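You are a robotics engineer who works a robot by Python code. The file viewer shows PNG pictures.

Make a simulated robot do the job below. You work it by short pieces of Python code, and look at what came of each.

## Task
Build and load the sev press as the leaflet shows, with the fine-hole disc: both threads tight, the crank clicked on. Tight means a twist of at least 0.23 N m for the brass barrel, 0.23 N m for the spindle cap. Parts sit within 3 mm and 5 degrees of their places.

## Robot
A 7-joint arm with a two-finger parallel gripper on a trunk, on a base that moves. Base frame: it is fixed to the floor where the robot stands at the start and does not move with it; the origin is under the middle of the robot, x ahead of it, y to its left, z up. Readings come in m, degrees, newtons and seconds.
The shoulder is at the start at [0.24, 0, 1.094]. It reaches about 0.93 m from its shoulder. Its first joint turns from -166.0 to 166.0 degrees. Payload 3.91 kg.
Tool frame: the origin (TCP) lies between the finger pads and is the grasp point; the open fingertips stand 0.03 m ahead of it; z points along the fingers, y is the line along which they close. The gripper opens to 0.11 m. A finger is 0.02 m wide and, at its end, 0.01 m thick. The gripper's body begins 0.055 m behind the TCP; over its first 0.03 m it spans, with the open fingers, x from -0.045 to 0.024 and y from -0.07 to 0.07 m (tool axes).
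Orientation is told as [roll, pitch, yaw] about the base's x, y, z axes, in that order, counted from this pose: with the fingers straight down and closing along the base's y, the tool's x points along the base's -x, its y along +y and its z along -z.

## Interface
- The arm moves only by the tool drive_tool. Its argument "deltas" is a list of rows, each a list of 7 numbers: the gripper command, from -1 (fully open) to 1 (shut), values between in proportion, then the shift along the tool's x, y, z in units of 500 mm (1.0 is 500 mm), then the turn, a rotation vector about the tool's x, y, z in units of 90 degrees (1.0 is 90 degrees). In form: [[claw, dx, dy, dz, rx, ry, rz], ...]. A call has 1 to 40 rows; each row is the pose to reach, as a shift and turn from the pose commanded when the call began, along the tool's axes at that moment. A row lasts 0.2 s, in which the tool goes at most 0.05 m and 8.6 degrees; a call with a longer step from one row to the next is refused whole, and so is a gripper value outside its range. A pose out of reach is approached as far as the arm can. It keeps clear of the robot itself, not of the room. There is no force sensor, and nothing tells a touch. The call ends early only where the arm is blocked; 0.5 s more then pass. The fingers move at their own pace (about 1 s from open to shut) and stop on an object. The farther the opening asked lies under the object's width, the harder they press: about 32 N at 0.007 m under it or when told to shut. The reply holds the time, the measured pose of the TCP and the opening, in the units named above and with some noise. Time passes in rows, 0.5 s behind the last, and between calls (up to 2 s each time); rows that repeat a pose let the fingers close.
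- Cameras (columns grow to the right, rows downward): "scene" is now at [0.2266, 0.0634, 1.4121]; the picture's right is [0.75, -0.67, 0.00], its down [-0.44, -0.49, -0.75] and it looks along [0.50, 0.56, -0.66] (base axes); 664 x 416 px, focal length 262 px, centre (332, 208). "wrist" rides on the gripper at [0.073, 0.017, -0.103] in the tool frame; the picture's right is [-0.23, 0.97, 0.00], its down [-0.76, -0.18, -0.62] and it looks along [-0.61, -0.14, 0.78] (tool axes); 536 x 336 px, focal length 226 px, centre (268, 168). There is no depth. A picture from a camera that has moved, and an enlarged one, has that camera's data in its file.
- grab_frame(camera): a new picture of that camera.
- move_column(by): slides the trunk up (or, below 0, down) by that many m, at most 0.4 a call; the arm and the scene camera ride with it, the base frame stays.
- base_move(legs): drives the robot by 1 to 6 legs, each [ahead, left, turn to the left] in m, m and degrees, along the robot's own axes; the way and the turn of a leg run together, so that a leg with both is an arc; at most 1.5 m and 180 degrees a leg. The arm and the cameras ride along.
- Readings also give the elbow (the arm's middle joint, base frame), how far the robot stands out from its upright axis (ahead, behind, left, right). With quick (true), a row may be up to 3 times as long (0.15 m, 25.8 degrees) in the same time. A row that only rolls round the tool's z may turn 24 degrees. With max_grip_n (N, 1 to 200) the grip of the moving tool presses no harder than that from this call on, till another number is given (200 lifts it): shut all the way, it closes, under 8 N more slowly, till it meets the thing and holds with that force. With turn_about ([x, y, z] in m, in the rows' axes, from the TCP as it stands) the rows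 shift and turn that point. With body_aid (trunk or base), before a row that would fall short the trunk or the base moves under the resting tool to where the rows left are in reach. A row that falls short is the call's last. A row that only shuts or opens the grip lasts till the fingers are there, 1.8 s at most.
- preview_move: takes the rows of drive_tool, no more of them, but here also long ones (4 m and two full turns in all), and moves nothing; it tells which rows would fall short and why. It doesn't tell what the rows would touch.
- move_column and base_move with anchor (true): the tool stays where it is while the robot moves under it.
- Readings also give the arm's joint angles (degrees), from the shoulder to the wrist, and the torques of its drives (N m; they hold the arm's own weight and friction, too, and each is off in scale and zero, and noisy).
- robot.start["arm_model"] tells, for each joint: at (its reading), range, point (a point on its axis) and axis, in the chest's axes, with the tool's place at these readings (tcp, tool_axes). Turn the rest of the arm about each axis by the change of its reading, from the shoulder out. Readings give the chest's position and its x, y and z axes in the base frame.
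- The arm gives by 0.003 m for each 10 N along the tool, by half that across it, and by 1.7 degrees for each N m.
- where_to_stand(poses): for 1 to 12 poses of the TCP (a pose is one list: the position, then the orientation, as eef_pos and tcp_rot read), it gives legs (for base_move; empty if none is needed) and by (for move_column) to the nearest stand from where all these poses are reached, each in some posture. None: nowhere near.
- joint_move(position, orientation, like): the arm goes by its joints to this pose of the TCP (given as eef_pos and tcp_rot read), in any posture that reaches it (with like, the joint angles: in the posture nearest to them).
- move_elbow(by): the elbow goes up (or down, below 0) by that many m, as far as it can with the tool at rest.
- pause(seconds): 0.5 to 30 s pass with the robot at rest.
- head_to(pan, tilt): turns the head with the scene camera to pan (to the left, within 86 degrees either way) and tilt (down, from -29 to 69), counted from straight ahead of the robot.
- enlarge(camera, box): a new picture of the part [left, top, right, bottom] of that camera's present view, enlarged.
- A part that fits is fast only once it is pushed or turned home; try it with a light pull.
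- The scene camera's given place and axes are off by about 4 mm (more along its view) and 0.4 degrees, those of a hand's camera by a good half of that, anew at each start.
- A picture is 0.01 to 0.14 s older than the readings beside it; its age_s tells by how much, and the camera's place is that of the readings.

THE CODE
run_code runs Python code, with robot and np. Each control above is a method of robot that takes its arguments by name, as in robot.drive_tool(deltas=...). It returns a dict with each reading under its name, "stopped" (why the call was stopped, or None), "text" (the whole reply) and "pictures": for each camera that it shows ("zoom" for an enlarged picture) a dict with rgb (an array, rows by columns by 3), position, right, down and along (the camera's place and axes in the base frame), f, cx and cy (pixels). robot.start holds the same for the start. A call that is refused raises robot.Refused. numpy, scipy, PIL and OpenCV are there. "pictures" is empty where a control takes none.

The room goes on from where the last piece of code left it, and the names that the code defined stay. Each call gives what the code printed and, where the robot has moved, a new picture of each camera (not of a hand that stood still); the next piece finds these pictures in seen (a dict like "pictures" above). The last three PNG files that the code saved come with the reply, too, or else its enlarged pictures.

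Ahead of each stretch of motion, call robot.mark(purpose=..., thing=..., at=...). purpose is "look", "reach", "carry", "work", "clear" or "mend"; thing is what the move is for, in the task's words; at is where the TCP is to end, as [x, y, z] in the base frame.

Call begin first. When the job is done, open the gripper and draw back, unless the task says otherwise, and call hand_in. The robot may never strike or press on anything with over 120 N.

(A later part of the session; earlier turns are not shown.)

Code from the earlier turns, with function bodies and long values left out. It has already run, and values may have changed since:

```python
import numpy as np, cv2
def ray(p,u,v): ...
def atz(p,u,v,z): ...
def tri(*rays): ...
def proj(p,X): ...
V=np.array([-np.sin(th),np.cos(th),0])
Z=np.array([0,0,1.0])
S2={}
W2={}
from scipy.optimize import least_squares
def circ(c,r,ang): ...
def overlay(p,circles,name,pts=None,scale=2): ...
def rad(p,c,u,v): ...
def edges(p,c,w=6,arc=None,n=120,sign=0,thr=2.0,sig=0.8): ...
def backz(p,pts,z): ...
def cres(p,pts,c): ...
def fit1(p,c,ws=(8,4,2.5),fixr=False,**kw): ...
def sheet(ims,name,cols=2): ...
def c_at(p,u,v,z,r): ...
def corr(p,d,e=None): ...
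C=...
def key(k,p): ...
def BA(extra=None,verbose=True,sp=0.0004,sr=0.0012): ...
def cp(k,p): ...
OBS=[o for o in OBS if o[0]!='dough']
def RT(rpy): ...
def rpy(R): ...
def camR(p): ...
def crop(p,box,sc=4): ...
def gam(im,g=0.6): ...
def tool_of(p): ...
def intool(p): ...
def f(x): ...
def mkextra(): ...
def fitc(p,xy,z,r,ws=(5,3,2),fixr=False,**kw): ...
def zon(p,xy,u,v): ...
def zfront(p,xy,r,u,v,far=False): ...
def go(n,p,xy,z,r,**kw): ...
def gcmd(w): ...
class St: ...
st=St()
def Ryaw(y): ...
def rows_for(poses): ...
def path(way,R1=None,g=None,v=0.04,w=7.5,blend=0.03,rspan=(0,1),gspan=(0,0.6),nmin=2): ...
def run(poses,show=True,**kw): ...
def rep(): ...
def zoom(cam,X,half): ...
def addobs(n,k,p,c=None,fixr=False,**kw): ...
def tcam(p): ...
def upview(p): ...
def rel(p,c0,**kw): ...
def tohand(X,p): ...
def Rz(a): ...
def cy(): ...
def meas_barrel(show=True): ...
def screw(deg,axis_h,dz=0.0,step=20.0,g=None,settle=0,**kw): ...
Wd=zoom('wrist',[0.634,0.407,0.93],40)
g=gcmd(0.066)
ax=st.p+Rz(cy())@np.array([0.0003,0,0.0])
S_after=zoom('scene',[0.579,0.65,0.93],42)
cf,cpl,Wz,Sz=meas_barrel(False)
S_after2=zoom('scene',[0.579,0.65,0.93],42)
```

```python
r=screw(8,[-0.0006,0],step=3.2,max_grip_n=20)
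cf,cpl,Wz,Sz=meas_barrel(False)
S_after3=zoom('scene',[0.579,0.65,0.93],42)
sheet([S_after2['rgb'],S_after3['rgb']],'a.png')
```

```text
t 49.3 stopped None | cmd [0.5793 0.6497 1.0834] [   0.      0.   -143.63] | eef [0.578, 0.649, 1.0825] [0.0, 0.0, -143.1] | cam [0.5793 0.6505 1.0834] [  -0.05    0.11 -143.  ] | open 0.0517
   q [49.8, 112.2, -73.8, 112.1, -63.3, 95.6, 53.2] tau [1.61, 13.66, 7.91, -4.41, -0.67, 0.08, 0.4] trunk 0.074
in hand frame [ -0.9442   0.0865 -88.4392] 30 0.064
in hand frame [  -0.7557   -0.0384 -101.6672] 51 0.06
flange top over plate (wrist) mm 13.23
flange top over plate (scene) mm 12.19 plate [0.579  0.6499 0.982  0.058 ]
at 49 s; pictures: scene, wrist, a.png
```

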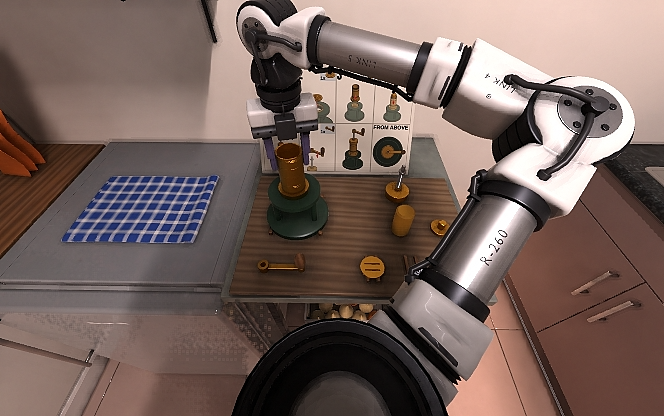

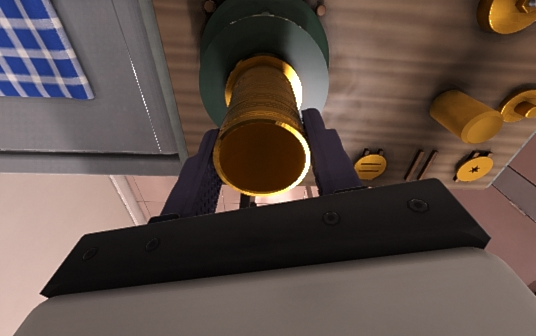

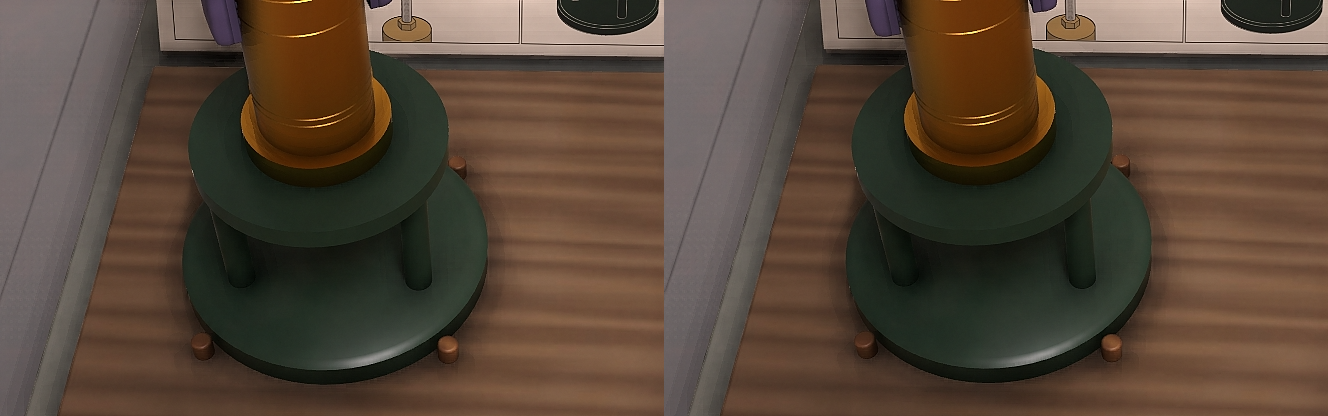

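```python
OBS.append(('plate','W',Wz,fit1(upview(Wz),cpl,fixr=True,arc=[(70,290)],ws=(3,2))[1]))
s=BA(mkextra())
Wd2=zoom('wrist',[0.65,0.38,0.93],50)
Sd2=zoom('scene',[0.65,0.38,0.93],35)
c0=np.array([0.6335,0.4075,0.962,0.017])
ims=[]
res=[]
for k,p in [('S',S2['dough']),('W',W2['dough']),('W',Wd),('W',Wd2),('S',Sd2)]:
    q=cp(k,p); ims.append(overlay(q,[c0,[c0[0],c0[1],0.959,0.020],[c0[0],c0[1],0.895,0.020]],None,scale=1))
sheet(ims,'a.png')
print(tri(ray(cp('S',S2['dough']),248,158),ray(cp('W',W2['dough']),299,165),ray(cp('W',Wd),442,209)))
```

```text
cost 37.5
S [-4.6827  2.6967 -2.6991] [0.1942 0.3065 0.115 ] +- [0.9 0.7 0.8]
W [ 2.9936 -0.5521  1.9766] [0.1942 0.1519 0.0302] +- [0.2 0.2 0.3]
barrel [0.7023 0.5443 0.9966 0.026 ] +- [0.3 0.2 0.4 0.1]
cap [0.7433 0.4444 0.9093 0.0298] +- [0.5 0.3 0.5 0.1]
disc [0.544  0.3616 0.9026 0.025 ] +- [0.5 0.4 0.9 0.1]
piston [0.6723 0.3216 0.9014 0.0222] +- [0.5 0.4 0.5 0.1]
plate [0.5797 0.6502 0.9815 0.058 ] +- [0.2 0.2 0.4 0.1]
ring [0.5796 0.6502 0.9886 0.029 ] +- [0.2 0.2 0.4 0.1]
slot [0.5104 0.4377 0.9025 0.025 ] +- [0.4 0.3 0.7 0.1]
(array([0.6338, 0.4078, 0.9624]), [0.0005790175306317605, 0.0010304060648853861, 0.0007065591881300163])
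at 49 s; pictures: a.png
```

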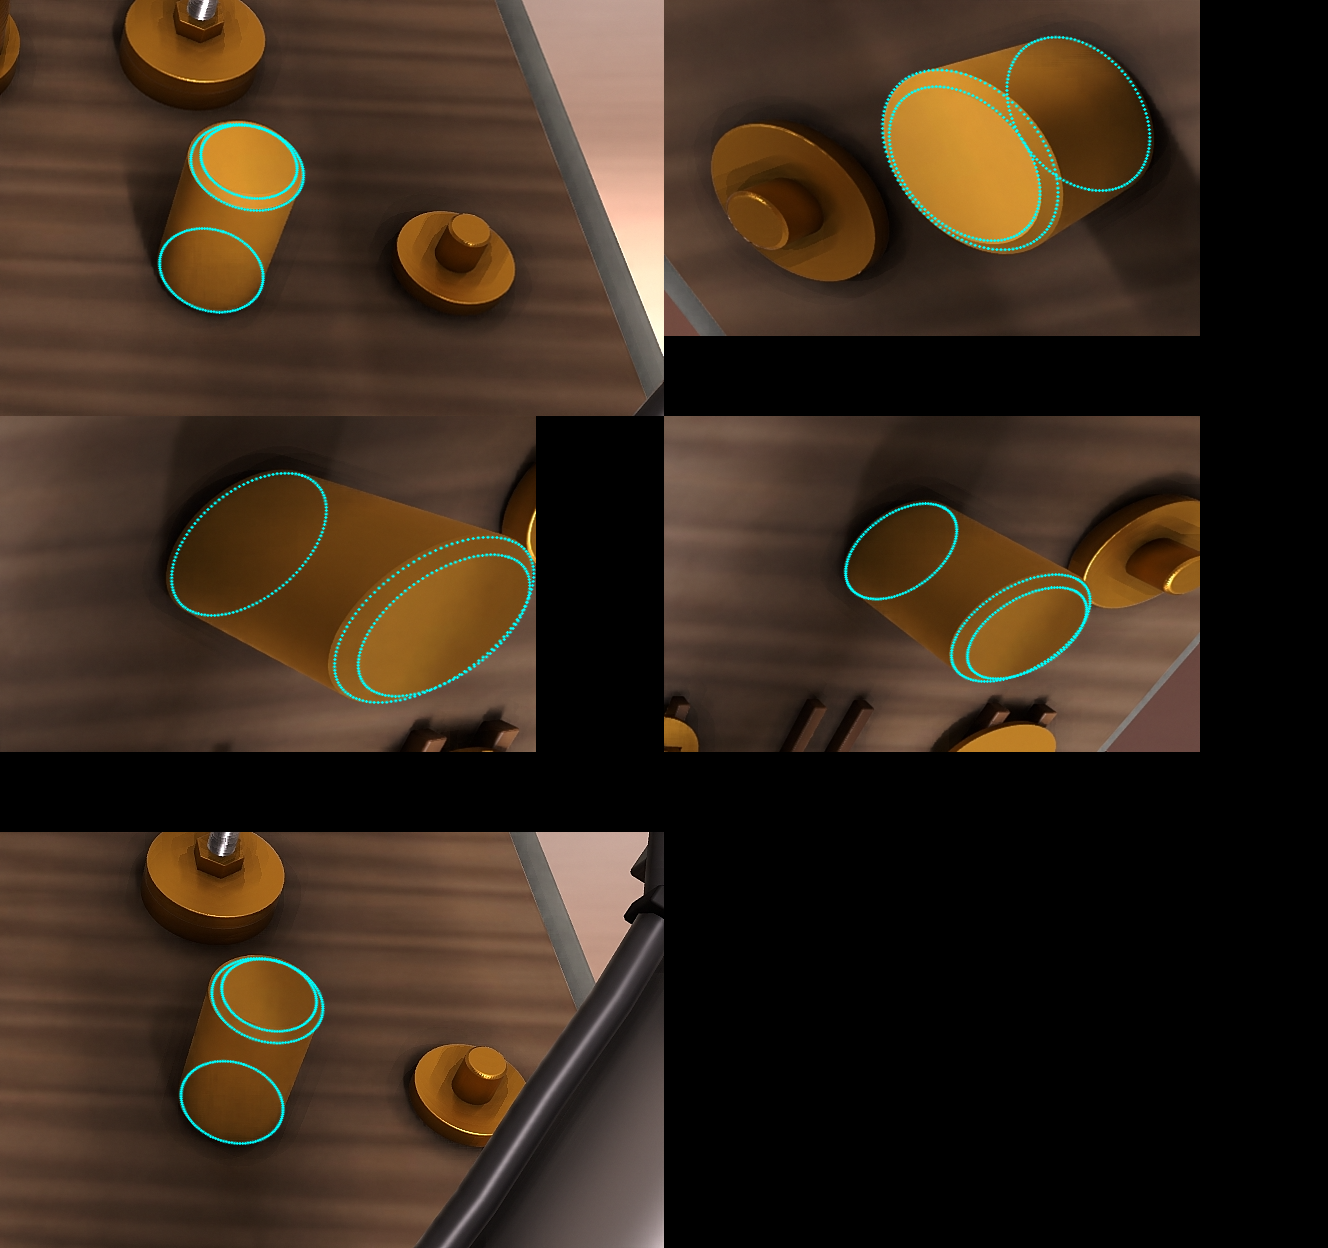

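```python
robot.mark(purpose='clear', thing='brass barrel', at=list(st.p))
r=run([(st.p,st.R,gcmd(0.066))],show=False)
dg=np.array([0.6338,0.4081,0.963])
tgt=dg+0.017*Z
robot.mark(purpose='reach', thing='dough', at=list(tgt))
ps=path([np.r_[st.p[:2],1.15],np.r_[dg[:2]+0.02*V[:2],1.12],np.r_[dg[:2],1.04],tgt],Ryaw(-65),gcmd(0.060),v=0.04,w=8.3,blend=0.035,rspan=(0.05,0.9),gspan=(0.4,0.6))
ps.append(ps[-1])
print(len(ps),robot.preview_move(deltas=rows_for(ps))['text'])
r=run(ps)
W14=zoom('wrist',dg-0.01*Z,55)
cd,p1=rel(W14,np.r_[tohand(dg-0.0035*Z,W14),0.020],sign=-1,ws=(6,3,2),arc=[(-110,110)])
sheet([overlay(W14,[],None,p1,1)],'a.png',1)
```

```text
16 every row is in reach
t 53.5 stopped None | cmd [0.6338 0.4081 0.98  ] [  0.   0. -65.] | eef [0.6344, 0.4083, 0.979] [0.1, 0.1, -65.1] | cam [0.6345 0.4096 0.9781] [  0.01   0.1  -65.06] | open 0.0596
   q [86.2, 99.2, -80.1, 122.9, -76.8, 93.2, -53.6] tau [0.41, 13.97, 9.13, -1.67, 0.03, 0.08, 0.01] trunk 0.074
in hand frame [ -5.5356   1.3466 -11.8076] 32 0.094
at 53 s; pictures: scene, wrist, a.png
```

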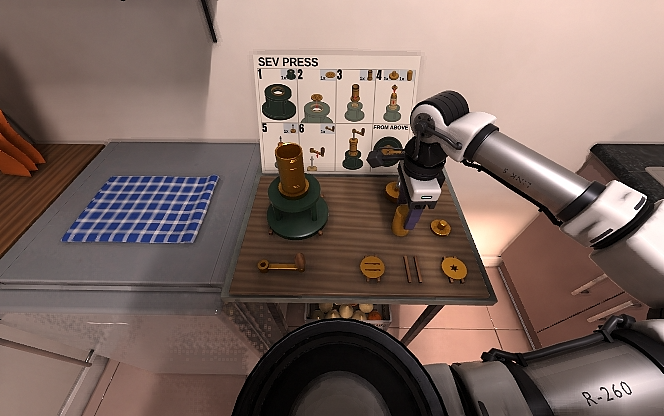

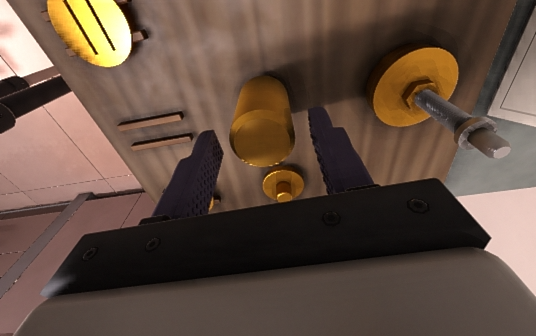

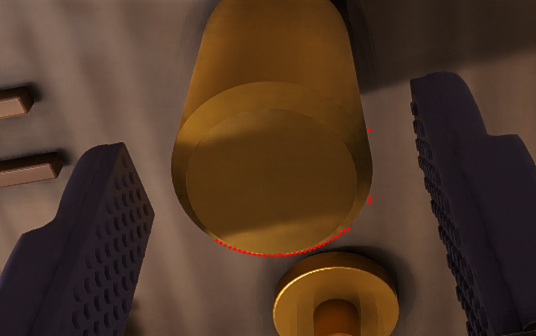

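```python
q=upview(W14)
def fitpts(q,pts,c0,fixr=True):
    pts=np.array(pts,float)
    s=least_squares(lambda x: cres(q,pts,[x[0],x[1],x[2],c0[3]])*1000,c0[:3],x_scale=1e-3); return np.r_[s.x,c0[3]],s.fun
c1,e=fitpts(q,[(272,108),(275,255),(187,180),(357,178)],np.array([0,0,-0.016,0.0167]));print(c1*1000,e)
ct,p1=rel(W14,c1,ws=(3,2),thr=0.8)
c2,p2,_=fitc(q,ct,ct[2]-0.004,0.020,ws=(3,2),arc=[(70,290)],thr=0.8);print(c2*1000)
Wc2=zoom('wrist',[0.7433,0.4444,0.945],60)
Wc3=zoom('wrist',[0.7433,0.4444,0.985],28)
Wc4=zoom('wrist',[0.7433,0.4444,0.915],28)
sheet([gam(overlay(W14,[],None,np.r_[p1,p2],1)),gam(Wc2['rgb'],0.8),gam(Wc3['rgb'],0.8),gam(Wc4['rgb'],0.8)],'a.png')
```

```text
[ -1.5814   0.3905 -13.0765  16.7   ] [ 0.1349  0.1069 -0.1205 -0.1248]
in hand frame [ -1.5658   0.2656 -13.1776] 99 0.069
[ -1.5658   0.2656 -17.2686  20.1034]
at 53 s; pictures: a.png
```

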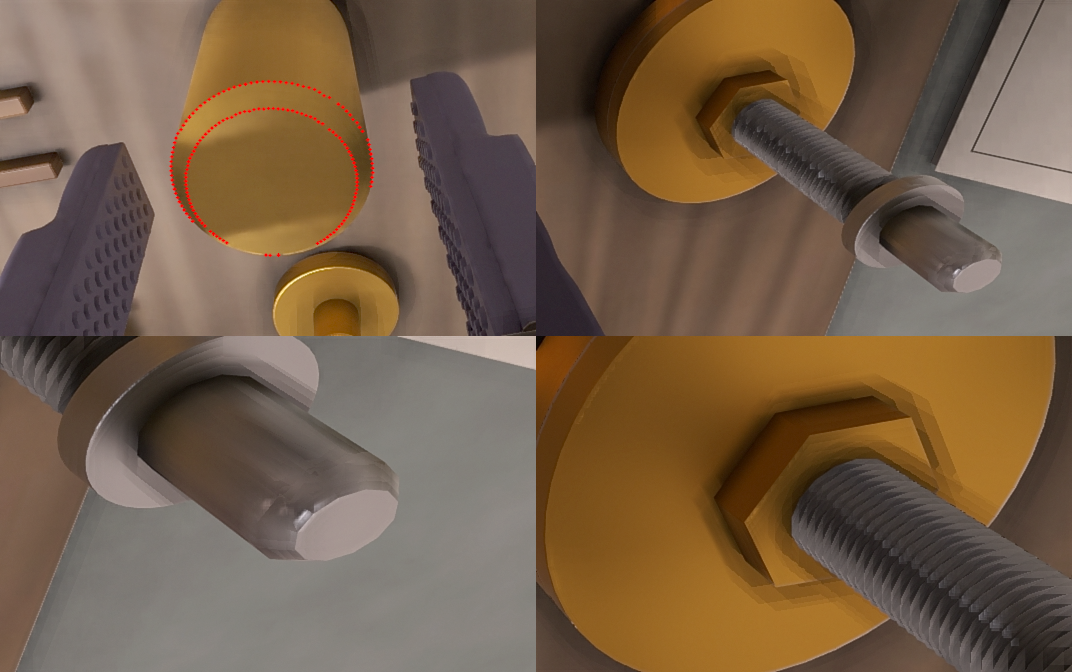

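```python
addobs('cap','W',Wc2,sign=-1,ws=(6,3,2))
tgt=st.p+Rz(cy())@np.array([-0.0004,0,0.001])
r=run([(tgt,st.R,st.g),(tgt,st.R,1.0)],max_grip_n=8)
W15=zoom('wrist',dg-0.02*Z,60)
ct,p1=rel(W15,np.r_[-0.0003,0,-0.016,0.017],ws=(5,3,2),thr=0.8)
c2,p2,_=fitc(upview(W15),ct,ct[2]-0.004,0.0205,ws=(3,2),arc=[(70,290)],thr=0.8);print(c2*1000)
c3,p3=rel(W15,np.r_[ct[:2],ct[2]-0.067,c2[3]],ws=(5,3,2),thr=0.8,arc=[(105,255)])
sheet([gam(overlay(W15,[],None,np.r_[p1,p2,p3],1))],'a.png',1)
```

```text
obs cap W [0.7434 0.4463 0.9093 0.0297] 92 0.047
t 55.3 stopped None | cmd [0.6336 0.4085 0.981 ] [  0.   0. -65.] | eef [0.6333, 0.4078, 0.9796] [0.1, 0.1, -65.1] | cam [0.635  0.4086 0.9807] [ -0.07   0.07 -65.14] | open 0.0406
   q [86.2, 99.3, -80.0, 122.8, -76.7, 93.2, -53.7] tau [0.22, 13.74, 8.58, -1.67, -0.1, -0.03, -0.02] trunk 0.074
in hand frame [ -0.2829   0.0288 -16.5914] 103 0.046
[ -0.2829   0.0288 -20.6204  20.4925]
in hand frame [ -0.3736  -0.017  -83.984 ] 47 0.055
at 55 s; pictures: scene, wrist, a.png
```

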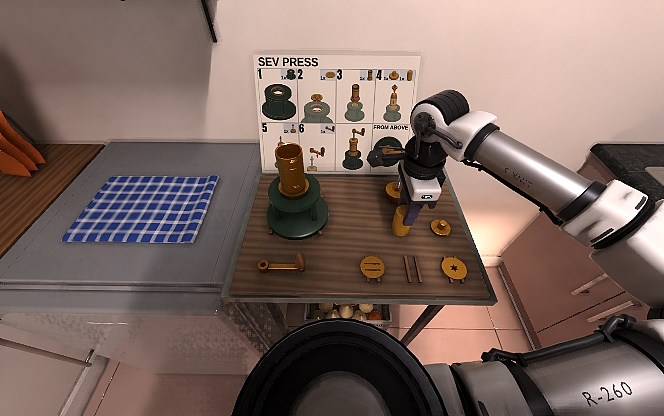

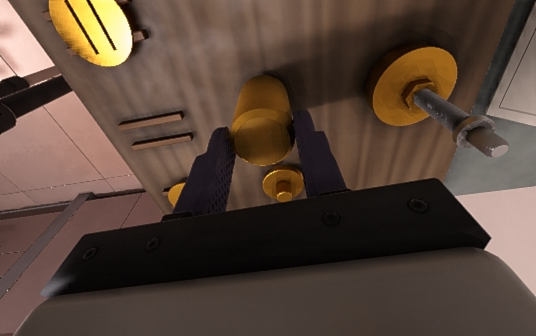

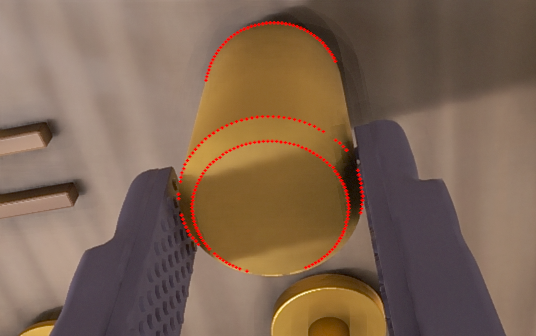

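```python
AX=np.array([0.5793,0.6500]); ZB=1.0870
dh=np.array([-0.0003,0,-0.088])
y1=15.0
tgt=np.r_[AX,ZB+0.009]-Rz(y1)@dh
robot.mark(purpose='carry', thing='dough', at=[AX[0],AX[1],ZB+0.031])
dirn=(AX-st.p[:2]);dirn/=np.linalg.norm(dirn)
ps=path([np.r_[st.p[:2],1.05],np.r_[st.p[:2]+0.09*dirn,1.205],np.r_[tgt[:2],1.205],tgt],Ryaw(y1),v=0.04,w=8.3,blend=0.06,rspan=(0.05,0.95))
ps.append(ps[-1])
print(len(ps),robot.preview_move(deltas=rows_for(ps))['text'])
r=run(ps)
W16=zoom('wrist',np.r_[AX,ZB+0.03],70)
S16=zoom('scene',np.r_[AX,ZB+0.01],35)
c3,p3=rel(W16,np.r_[dh[:2],-0.084,0.0205],ws=(5,3,2),thr=0.8,arc=[(105,255)])
cb,p4=rel(W16,np.r_[tohand(np.r_[AX,ZB],W16),0.026],ws=(5,3,2),sign=-1,arc=[(75,285)])
cpl,p5=rel(W16,np.r_[tohand(C['plate'],W16),0.058],arc=[(60,300)],ws=(5,3,2))
sheet([overlay(W16,[],None,np.r_[p3,p4,p5],1),S16['rgb']],'a.png')
```

```text
16 every row is in reach
t 58.7 stopped None | cmd [0.5796 0.6501 1.184 ] [-0.  0. 15.] | eef [0.5782, 0.6512, 1.1839] [-0.1, -0.2, 15.0] | cam [0.5806 0.6498 1.1836] [-0.13 -0.14 14.98] | open 0.0406
   q [45.2, 113.2, -62.8, 101.3, -60.4, 109.6, -104.7] tau [0.55, 13.58, 8.59, -3.29, -0.05, -0.01, 0.0] trunk 0.074
in hand frame [ -0.3866  -0.1403 -84.2475] 47 0.036
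in hand frame [ -1.3568  -0.3426 -95.9712] 63 0.092
in hand frame [  -1.8438   -0.1952 -202.1447] 36 0.06
at 59 s; pictures: scene, wrist, a.png
```

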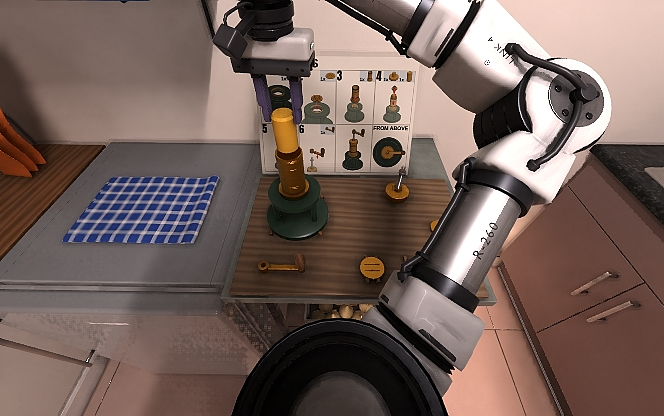

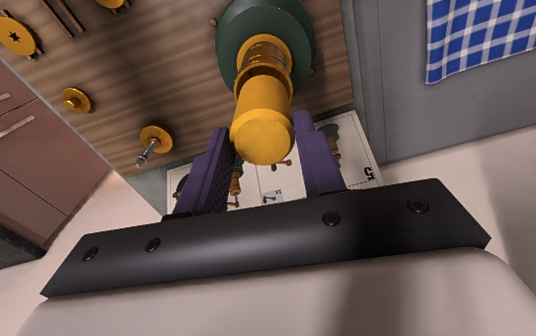

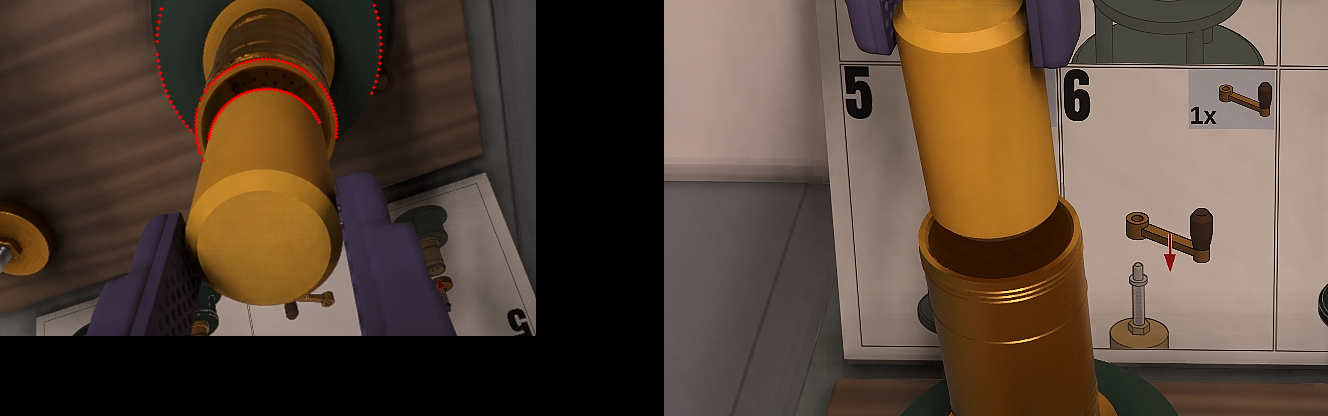

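```python
d=Rz(cy())@np.array([-0.0007,-0.0001,0])
tgt=st.p+d-0.0648*Z
ps=path([st.p+d-0.007*Z,tgt],v=0.016,blend=0.005)
r=run(ps)
W17=zoom('wrist',np.r_[AX,ZB],60)
ct,p1=rel(W17,np.r_[-0.0003,0,-0.0168,0.017],ws=(4,3,2),thr=0.8)
cb,p4=rel(W17,np.r_[0,0,-0.0315,0.026],ws=(5,3,2),sign=-1,arc=[(110,250)])
sheet([overlay(W17,[],None,np.r_[p1,p4],1)],'a.png',1)
```

```text
t 60.3 stopped None | cmd [0.5789 0.6498 1.1192] [-0.  0. 15.] | eef [0.5791, 0.6488, 1.1171] [-0.1, -0.2, 15.0] | cam [0.5794 0.6487 1.1175] [-0.08 -0.18 14.88] | open 0.0406
   q [47.0, 107.9, -67.1, 109.2, -65.1, 104.4, -102.5] tau [-0.06, 13.86, 8.69, -3.05, 0.01, 0.08, -0.07] trunk 0.074
in hand frame [ -0.4033   0.0383 -16.2289] 103 0.087
in hand frame [ -2.4762   1.4991 -22.8664] 33 0.111
at 60 s; pictures: scene, wrist, a.png
```

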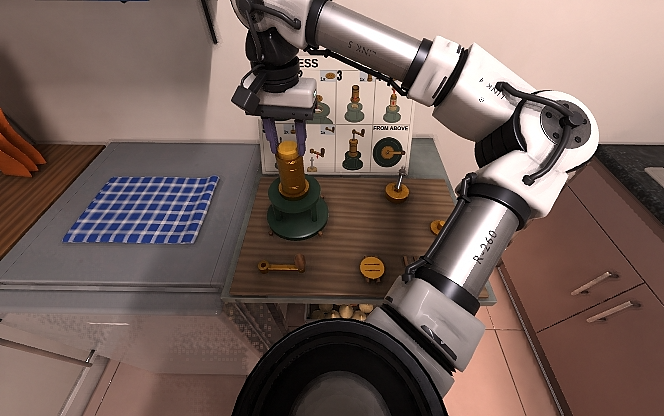

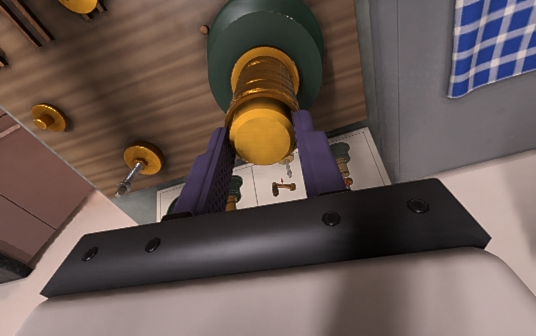

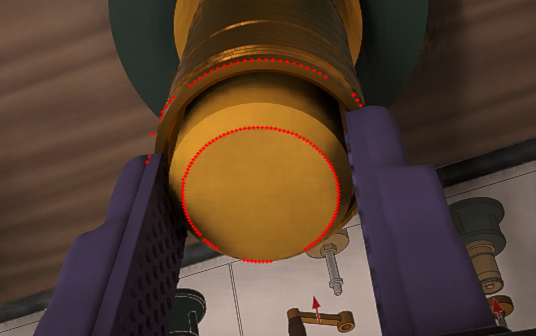

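```python
robot.mark(purpose='clear', thing='dough', at=list(st.p))
r=run([(st.p+0.0005*Z,st.R,gcmd(0.052))])
W18=zoom('wrist',np.r_[AX,ZB-0.005],50)
S18=zoom('scene',np.r_[AX,ZB],35)
sheet([gam(W18['rgb'],0.7),gam(S18['rgb'],0.7)],'a.png')
```

```text
t 61.1 stopped None | cmd [0.5789 0.6498 1.1197] [-0.  0. 15.] | eef [0.5797, 0.6494, 1.1175] [-0.1, -0.2, 15.0] | cam [0.5796 0.6497 1.1185] [-0.04 -0.12 14.9 ] | open 0.0516
   q [46.9, 107.9, -67.0, 109.1, -65.0, 104.5, -102.6] tau [0.1, 14.22, 8.49, -2.82, -0.02, 0.03, -0.03] trunk 0.074
at 61 s; pictures: scene, wrist, a.png
```

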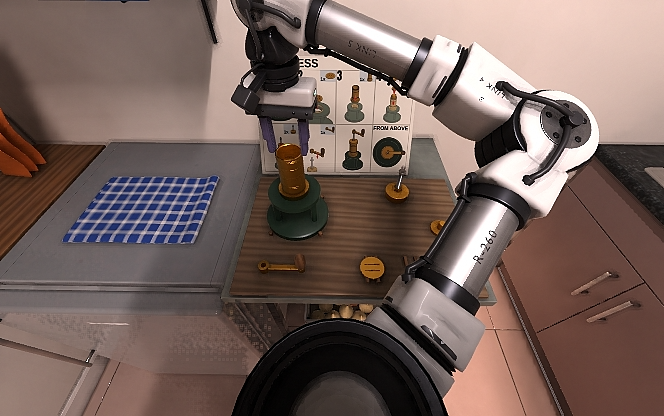

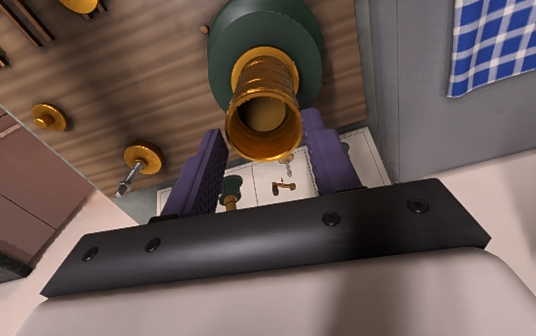

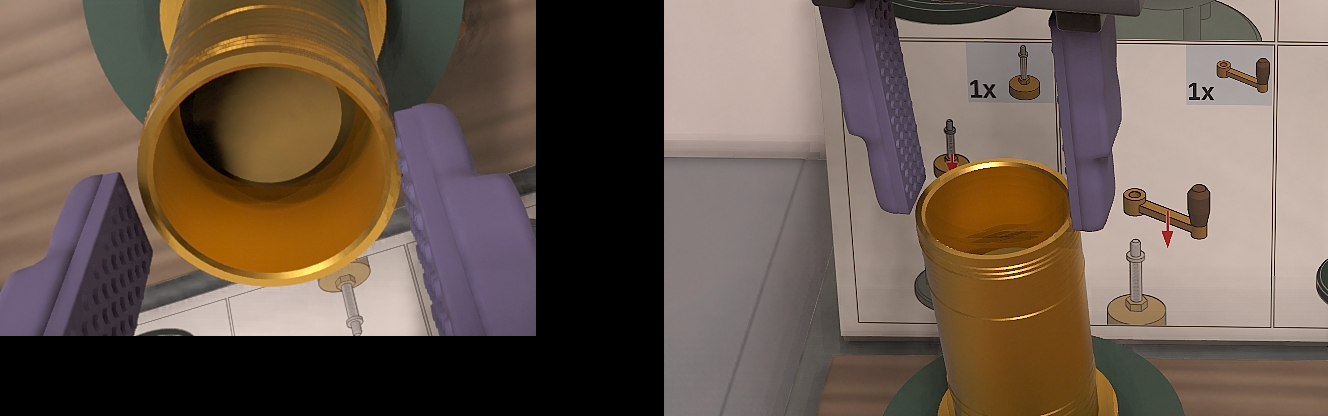

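```python
cb,p4=rel(W18,np.r_[0,0,-0.0315,0.026],ws=(8,4,2),sign=-1,arc=[(-100,100)])
cpl,p5=rel(zoom('wrist',np.r_[AX,ZB-0.05],85),np.r_[tohand(C['plate'],W18),0.058],arc=[(60,300)],ws=(5,3,2))
q=upview(W18)
cin,p6,_=fitc(q,cb,cb[2]-0.001,0.023,ws=(4,2),arc=[(-50,50),(130,230)],sign=1); print('bore',cin*1000)
ct,p1=rel(W18,np.r_[cb[:2],cb[2]-0.031,0.017],ws=(7,3,2),thr=0.8,arc=[(-40,130)],sign=-1)
print('dough top under rim',(cb[2]-ct[2])*1000)
pis=C['piston']; sD=cp('S',S2['dough']); wD=cp('W',W2['dough'])
a,pa,_=fitc(wD,pis,0.9185,0.007,ws=(5,3),sign=-1); print('knob top',a)
b,pb,_=fitc(wD,pis,0.9014,0.008,ws=(5,3),arc=[(60,170)]); print('knob foot',b)
print('piston bottom',zfront(sD,pis,0.0222,460,316))
sheet([gam(overlay(W18,[],None,np.r_[p1,p4,p6],1)),gam(overlay(wD,[],None,np.r_[pa,pb],1))],'a.png')
```

```text
in hand frame [  0.2493   0.6791 -31.9536] 33 0.052
in hand frame [  -0.5088    0.8859 -137.1227] 60 0.082
bore [  0.2493   0.6791 -33.0407  22.9507]
in hand frame [  0.2138  -0.1594 -62.442 ] 49 0.045
dough top under rim 30.488456865372605
knob top [0.6723 0.3216 0.9185 0.0081]
knob foot [0.6723 0.3216 0.9011 0.0079]
piston bottom 0.8931433149483898
at 61 s; pictures: a.png
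```

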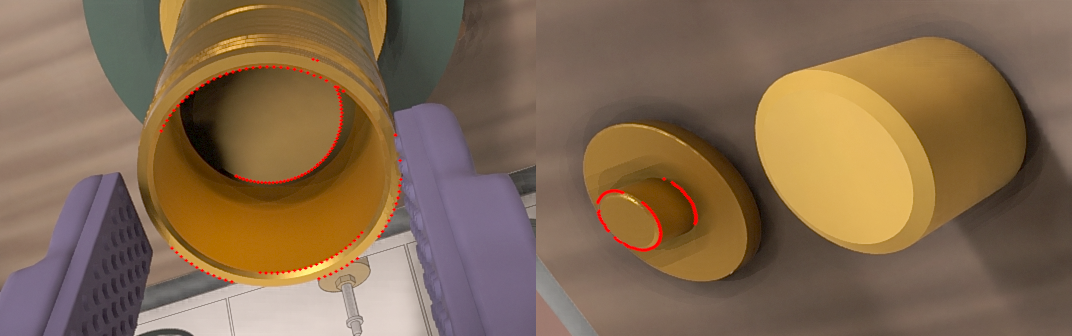

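```python
tgt=np.r_[pis[:2],0.9410]
robot.mark(purpose='reach', thing='piston', at=list(tgt))
ps=path([np.r_[st.p[:2],1.15],np.r_[pis[:2]+0.03*V[:2],1.08],np.r_[pis[:2],0.99],tgt],Ryaw(15),gcmd(0.034),v=0.042,blend=0.04,gspan=(0.3,0.6))
ps.append(ps[-1])
print(len(ps),robot.preview_move(deltas=rows_for(ps))['text'])
r=run(ps)
W19=zoom('wrist',pis[:3]+0.005*Z,45)
cpz,p1=rel(W19,np.r_[tohand(pis,W19),0.0222],ws=(8,4,2),sign=-1,arc=[(120,240),(-35,35)])
ck,p2=rel(W19,np.r_[cpz[:2],cpz[2]+0.017,0.008],ws=(5,3,2))
sheet([gam(overlay(W19,[],None,np.r_[p1,p2],1),0.8)],'a.png',1)
```

```text
16 every row is in reach
t 64.5 stopped None | cmd [0.6723 0.3216 0.941 ] [ 0.  0. 15.] | eef [0.6725, 0.3219, 0.9409] [-0.1, -0.1, 15.1] | cam [0.6726 0.3215 0.9399] [-0.18 -0.03 15.05] | open 0.0339
   q [92.5, 95.1, -85.2, 115.2, -83.5, 92.3, -148.7] tau [0.28, 14.76, 9.37, -0.88, -0.07, 0.02, -0.03] trunk 0.074
in hand frame [ -0.2186  -0.3751 -39.7518] 63 0.072
in hand frame [  8.3498  -2.8849 -36.9953] 111 0.075
at 65 s; pictures: scene, wrist, a.png
```

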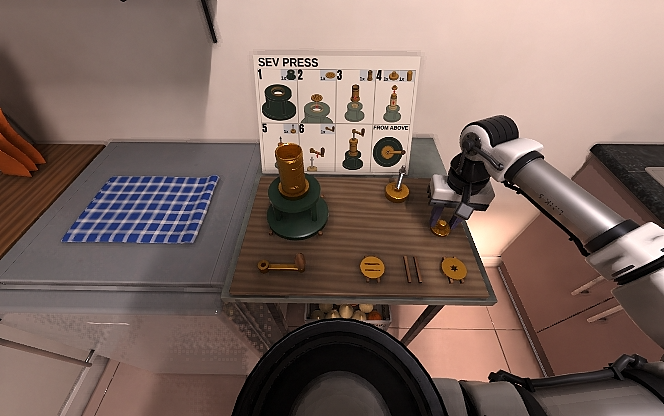

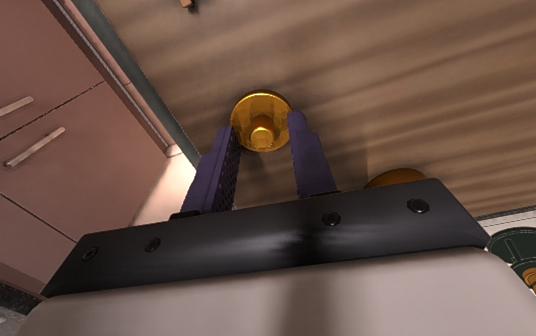

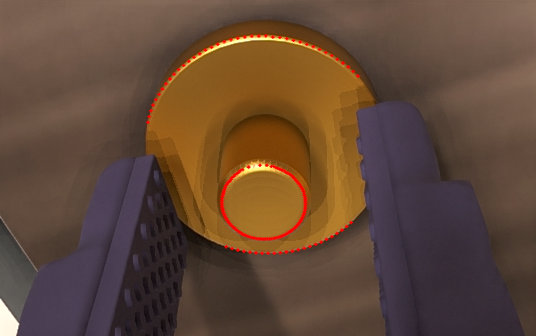

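```python
tgt=st.p+Rz(cy())@np.array([-0.0002,-0.0003,-0.0005])
r=run([(tgt,st.R,1.0)],max_grip_n=12)
W20=zoom('wrist',pis[:3]+0.005*Z,45)
cpz,p1=rel(W20,cpz,ws=(8,4,2),sign=-1,arc=[(120,240),(-25,25)])
assert 0.012<r['opening']<0.018
ph=np.r_[cpz[:2],cpz[2]-0.009]
y1=30.0
tgt=np.r_[AX,ZB+0.007]-Rz(y1)@ph
robot.mark(purpose='carry', thing='piston', at=[AX[0],AX[1],float(1.0565-ph[2])])
dirn=(AX-st.p[:2]);dirn/=np.linalg.norm(dirn)
ps=path([np.r_[st.p[:2],1.01],np.r_[st.p[:2]+0.17*dirn,1.165],np.r_[tgt[:2],1.165],tgt],Ryaw(y1),v=0.04,blend=0.06,rspan=(0.1,0.9))
ps.append(ps[-1])
r=run(ps)
W21=zoom('wrist',np.r_[AX,ZB+0.005],48)
S21=zoom('scene',np.r_[AX,ZB+0.01],35)
cpz,p1=rel(W21,cpz,ws=(4,2),sign=-1,arc=[(120,240),(-25,25)])
cpl,p5=rel(zoom('wrist',np.r_[AX,ZB-0.05],85),np.r_[tohand(C['plate'],W21),0.058],arc=[(60,300)],ws=(5,3,2))
sheet([gam(overlay(W21,[],None,np.r_[p1],1),0.8),S21['rgb']],'a.png')
```

```text
t 66.6 stopped None | cmd [0.6722 0.3212 0.9405] [ 0.  0. 15.] | eef [0.6725, 0.3217, 0.9405] [-0.1, -0.1, 15.1] | cam [0.6727 0.3214 0.9395] [-0.18 -0.05 15.03] | open 0.0155
   q [92.5, 95.1, -85.3, 115.2, -83.6, 92.2, -148.7] tau [-0.01, 14.92, 9.36, -0.81, -0.04, 0.06, -0.02] trunk 0.074
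in hand frame [ -0.2122  -0.0721 -39.4153] 50 0.08
t 71.3 stopped None | cmd [0.5794 0.6502 1.1424] [-0.  0. 30.] | eef [0.5797, 0.6482, 1.1398] [-0.2, 0.3, 29.8] | cam [0.5791 0.6494 1.1408] [-0.2   0.3  29.74] | open 0.0155
   q [48.8, 114.9, -68.7, 106.5, -59.4, 101.6, -120.9] tau [0.12, 14.19, 9.18, -3.74, 0.03, 0.14, -0.03] trunk 0.074
in hand frame [  0.0567  -0.1848 -40.1329] 41 0.102
in hand frame [   1.1615    2.2118 -159.059 ] 66 0.142
at 71 s; pictures: scene, wrist, a.png
```

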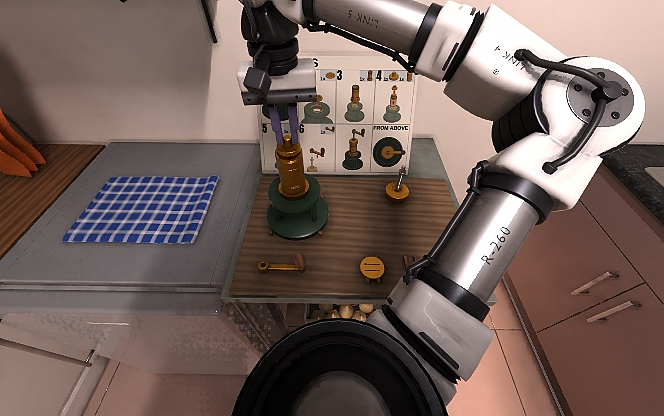

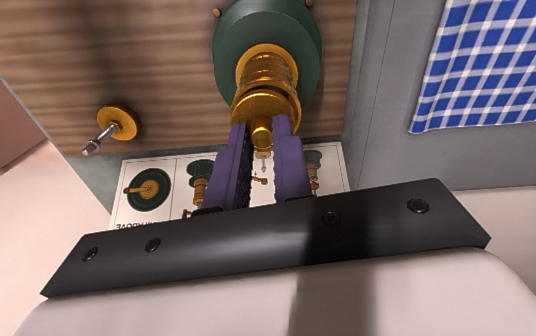

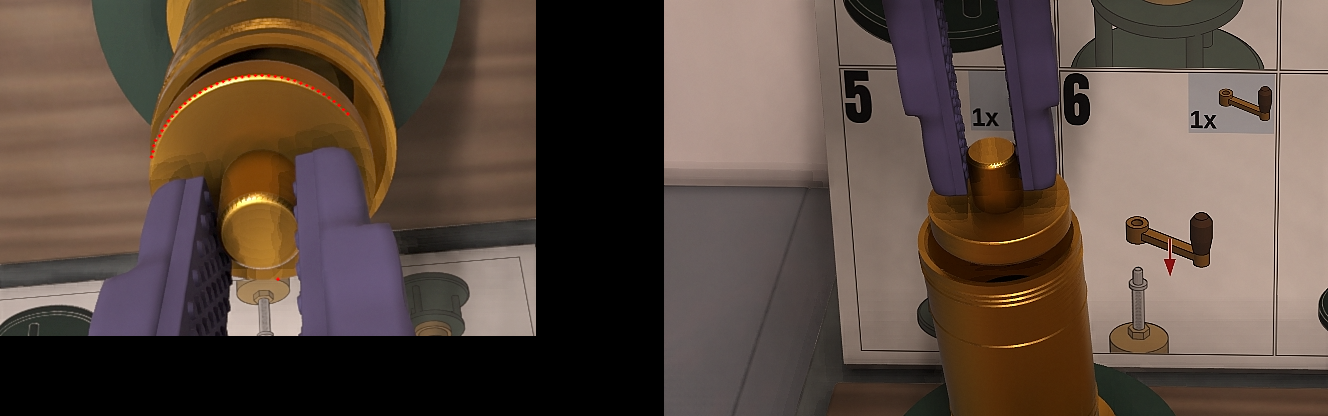

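```python
def rim_in_hand(Wz,c0):
    cin,p6=rel(Wz,np.r_[c0[:2],c0[2]-0.001,0.02295],ws=(6,3,2),arc=[(130,230)],sign=1)
    cb,p4=rel(Wz,np.r_[c0[:3],0.026],ws=(8,3,2),sign=-1,arc=[(65,115),(245,275)])
    q=upview(Wz)
    s=least_squares(lambda x: np.r_[cres(q,p6,[x[0],x[1],x[2]-0.001,0.02295]),cres(q,p4,[x[0],x[1],x[2]-0.0005,0.026])]*1000,c0[:3],loss='cauchy',f_scale=0.15,x_scale=1e-3)
    print('rim',s.x*1000); return s.x,np.r_[p4,p6]
crim,pp=rim_in_hand(W21,np.r_[0.0006,0.0018,cpl[2]+0.105])
im0=gam(overlay(W21,[],None,pp,1),0.8)
e=np.array([0.0006,0.0018])-cpz[:2]
tgt=st.p+Rz(cy())@np.r_[0.5*e,-0.002]
ps=path([tgt],nmin=2); ps.append(ps[-1])
r=run(ps)
W22=zoom('wrist',np.r_[AX,ZB+0.005],48)
S22=zoom('scene',np.r_[AX,ZB+0.01],35)
cpz,p1=rel(W22,cpz,ws=(4,2),sign=-1,arc=[(120,240),(-25,25)])
cpl,p5=rel(zoom('wrist',np.r_[AX,ZB-0.05],85),np.r_[tohand(C['plate'],W22),0.058],arc=[(60,300)],ws=(5,3,2))
crim,pp=rim_in_hand(W22,np.r_[cpl[:2],cpl[2]+0.105])
sheet([im0,gam(overlay(W22,[],None,np.r_[p1,pp],1),0.8),S22['rgb']],'a.png')
```

```text
in hand frame [ -2.3552   2.6463 -46.3731] 33 0.047
in hand frame [  2.004    2.0232 -55.9768] 18 0.059
rim [ -0.6246   1.8521 -51.0745]
t 72.4 stopped None | cmd [0.5792 0.6512 1.1404] [-0.  0. 30.] | eef [0.5796, 0.6505, 1.1387] [-0.2, 0.3, 29.8] | cam [0.5815 0.6496 1.1387] [-0.25  0.35 29.72] | open 0.0155
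   q [48.5, 114.8, -69.0, 106.4, -59.6, 101.5, -120.9] tau [0.16, 13.56, 8.77, -3.86, -0.03, 0.05, -0.03] trunk 0.074
in hand frame [ -0.25    -0.0839 -39.1863] 42 0.112
in hand frame [   0.0007    0.6337 -157.6989] 62 0.109
in hand frame [ -3.2529   0.9849 -45.9732] 33 0.015
in hand frame [ -0.7155   0.323  -52.1358] 21 0.086
rim [ -1.5087   0.3107 -50.8703]
at 72 s; pictures: scene, wrist, a.png
```

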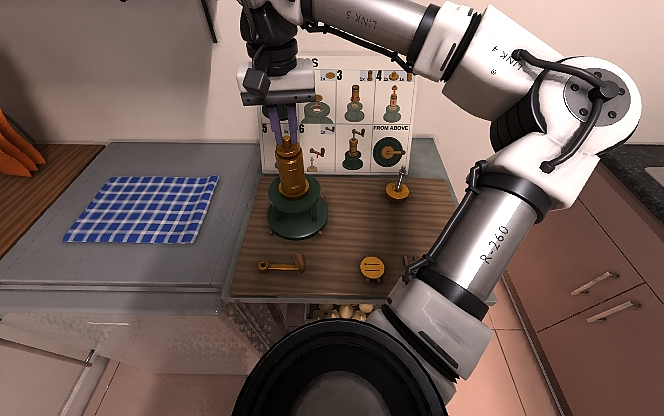

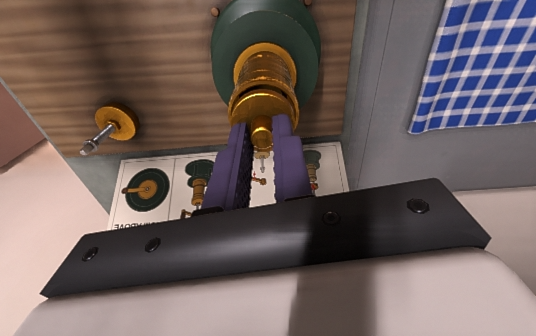

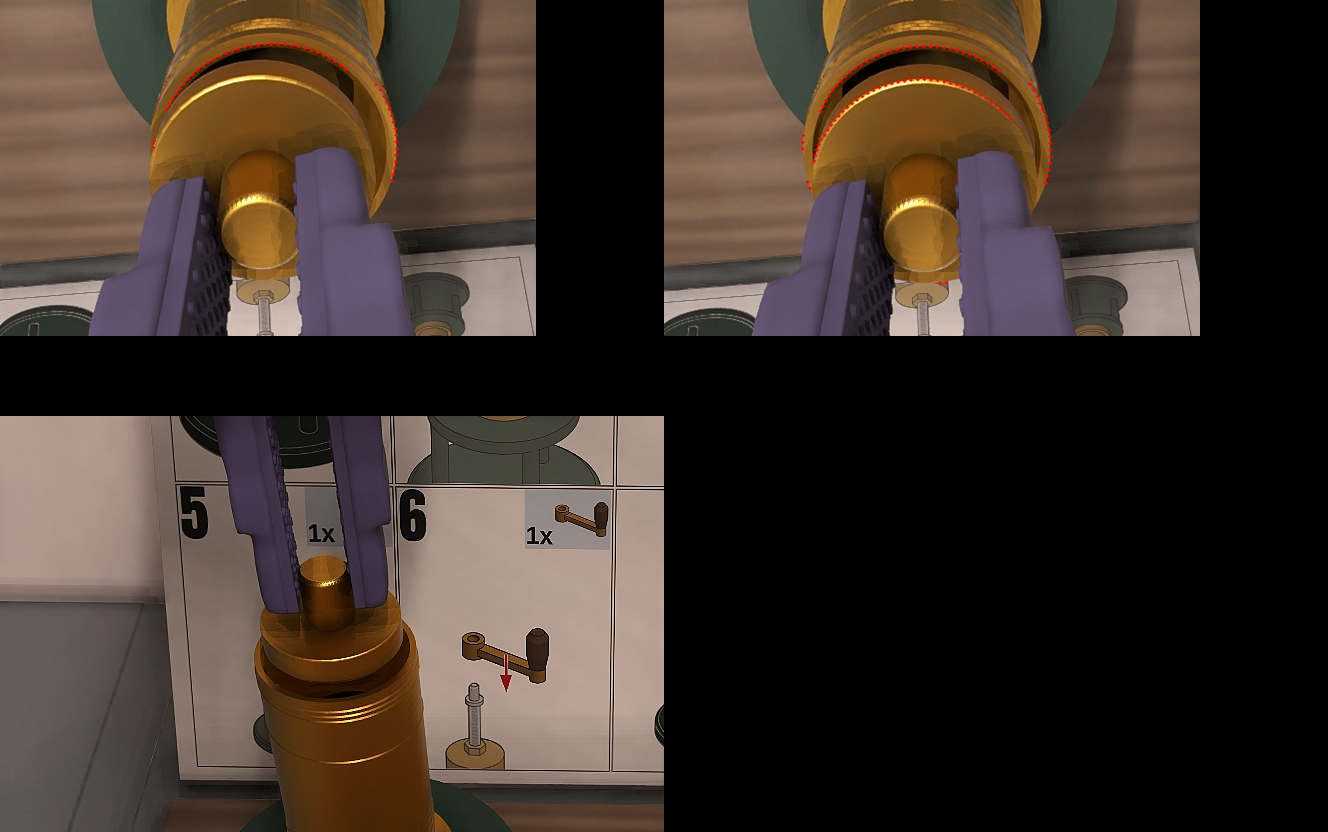

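```python
d=Rz(cy())@np.array([-0.0004,0.0003,0])
p0=st.p.copy()
ps=[(p0+d-z*Z,st.R,st.g) for z in (0.0015,0.004,0.007,0.011,0.017,0.024,0.030,0.0335,0.0345)]
r=run(ps)
W23=zoom('wrist',np.r_[AX,ZB-0.002],48)
S23=zoom('scene',np.r_[AX,ZB+0.005],35)
cpl,p5=rel(zoom('wrist',np.r_[AX,ZB-0.05],95),np.r_[tohand(C['plate'],W23),0.058],arc=[(60,300)],ws=(5,3,2))
sheet([gam(W23['rgb'],0.8),S23['rgb']],'a.png')
```

```text
t 75.1 stopped None | cmd [0.5787 0.6512 1.1059] [-0.  0. 30.] | eef [0.5791, 0.649, 1.1063] [0.0, -0.1, 29.9] | cam [0.5804 0.6503 1.1056] [ 0.06 -0.13 29.81] | open 0.015
   q [49.1, 112.2, -71.3, 110.1, -62.5, 98.5, -119.7] tau [-0.13, 13.83, 8.47, -4.16, -0.44, -0.1, -0.08] trunk 0.074
in hand frame [  -0.3222   -0.0661 -124.4071] 54 0.081
at 75 s; pictures: scene, wrist, a.png
```

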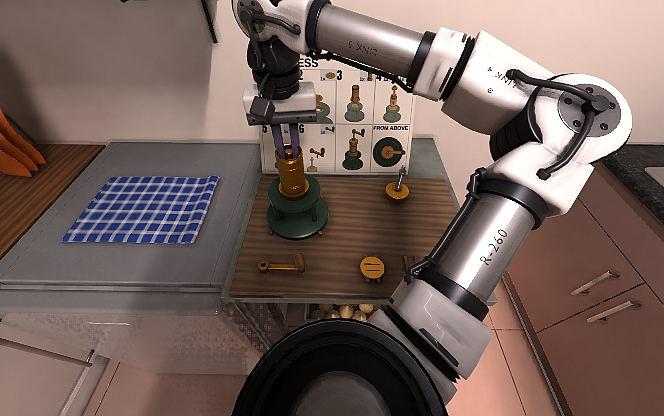

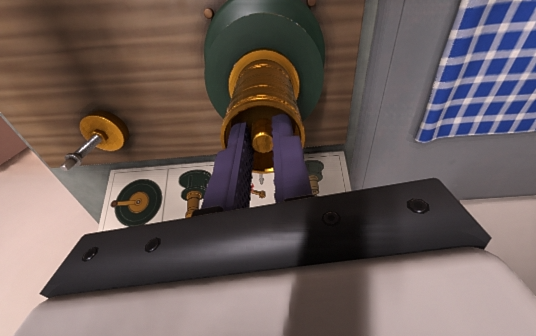

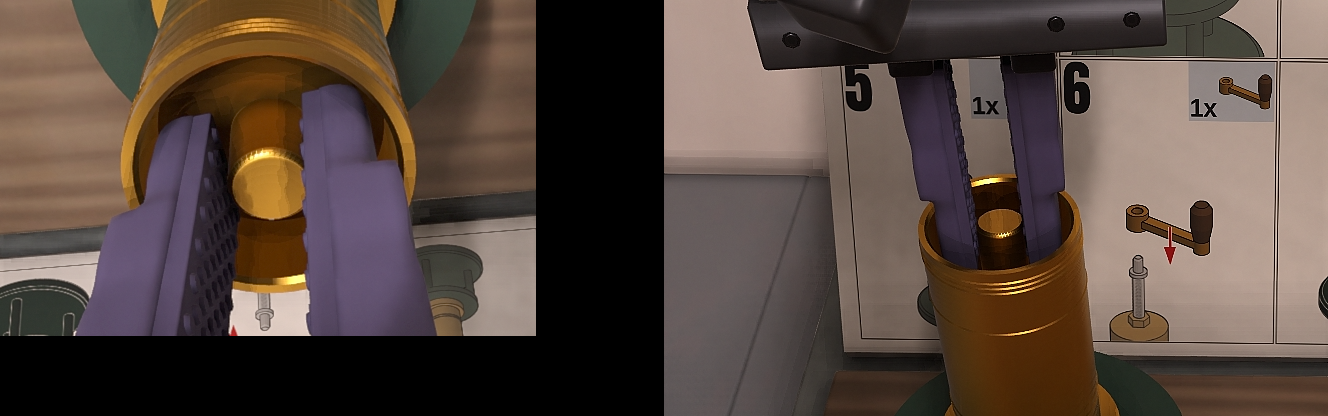

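```python
robot.mark(purpose='clear', thing='piston', at=list(st.p))
tgt=st.p+np.array([0.0002,-0.0005,-0.0010])
r=run([(tgt,st.R,st.g),(tgt,st.R,gcmd(0.0192))])
W24=zoom('wrist',np.r_[AX,ZB-0.002],48)
s=BA(mkextra(),verbose=False); cap=C['cap']; print(cap)
q=cp('W',Wc4)
cor=np.array([(239,250),(210,182),(270,100),(376,81)],float)
def hexf(x):
    a=x[0]+np.arange(4)*np.radians(60)*sg
    return (proj(q,circ([cap[0],cap[1],x[2]],x[1],a))-cor).ravel()
X=backz(q,cor,0.917)-np.r_[cap[:2],0.917]; print(np.degrees(np.arctan2(X[:,1],X[:,0])),np.linalg.norm(X,axis=1))
sg=-1
s=least_squares(hexf,[np.arctan2(X[0,1],X[0,0]),0.011,0.917],x_scale=[1,1e-3,1e-3]); print(np.degrees(s.x[0])%60,s.x[1:],s.fun.round(1))
hx=s.x.copy()
print('pin top',zon(cp('W',Wc3),cap,347,188),'collar',zon(cp('W',Wc2),cap,374,222))
sB=cp('S',S2['barrel'])
ims=[]
for q_ in (q,sB):
    ims.append(overlay(q_,[],None,proj(q_,np.r_[circ([cap[0],cap[1],hx[2]],hx[1],hx[0]+np.arange(6)*np.pi/3),circ(cap[:3],hx[1],hx[0]+np.arange(6)*np.pi/3)]),1))
sheet([gam(W24['rgb'],0.8)]+ims,'a.png')
```

```text
t 76.0 stopped None | cmd [0.5789 0.6507 1.1049] [-0.  0. 30.] | eef [0.5798, 0.6494, 1.104] [0.0, 0.1, 29.8] | cam [0.5798 0.65   1.1044] [ 0.01  0.18 29.88] | open 0.0191
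   q [49.0, 112.1, -71.5, 110.1, -62.5, 98.6, -119.7] tau [0.18, 13.22, 8.53, -3.1, 0.01, 0.07, -0.07] trunk 0.074
[0.7435 0.4448 0.9092 0.0298]
[ -83.4515 -147.3863  137.3516   65.6269] [0.0121 0.0088 0.0085 0.0113]
22.172409796213756 [0.0109 0.9208] [ 0.2 -0.4 -2.   2.6  3.5 -1.5 -2.3  0.3]
pin top (np.float64(0.9909300772969858), np.float64(0.00013016571183775642)) collar (np.float64(0.974159362715274), np.float64(0.0009688274178268711))
at 76 s; pictures: scene, wrist, a.png
```

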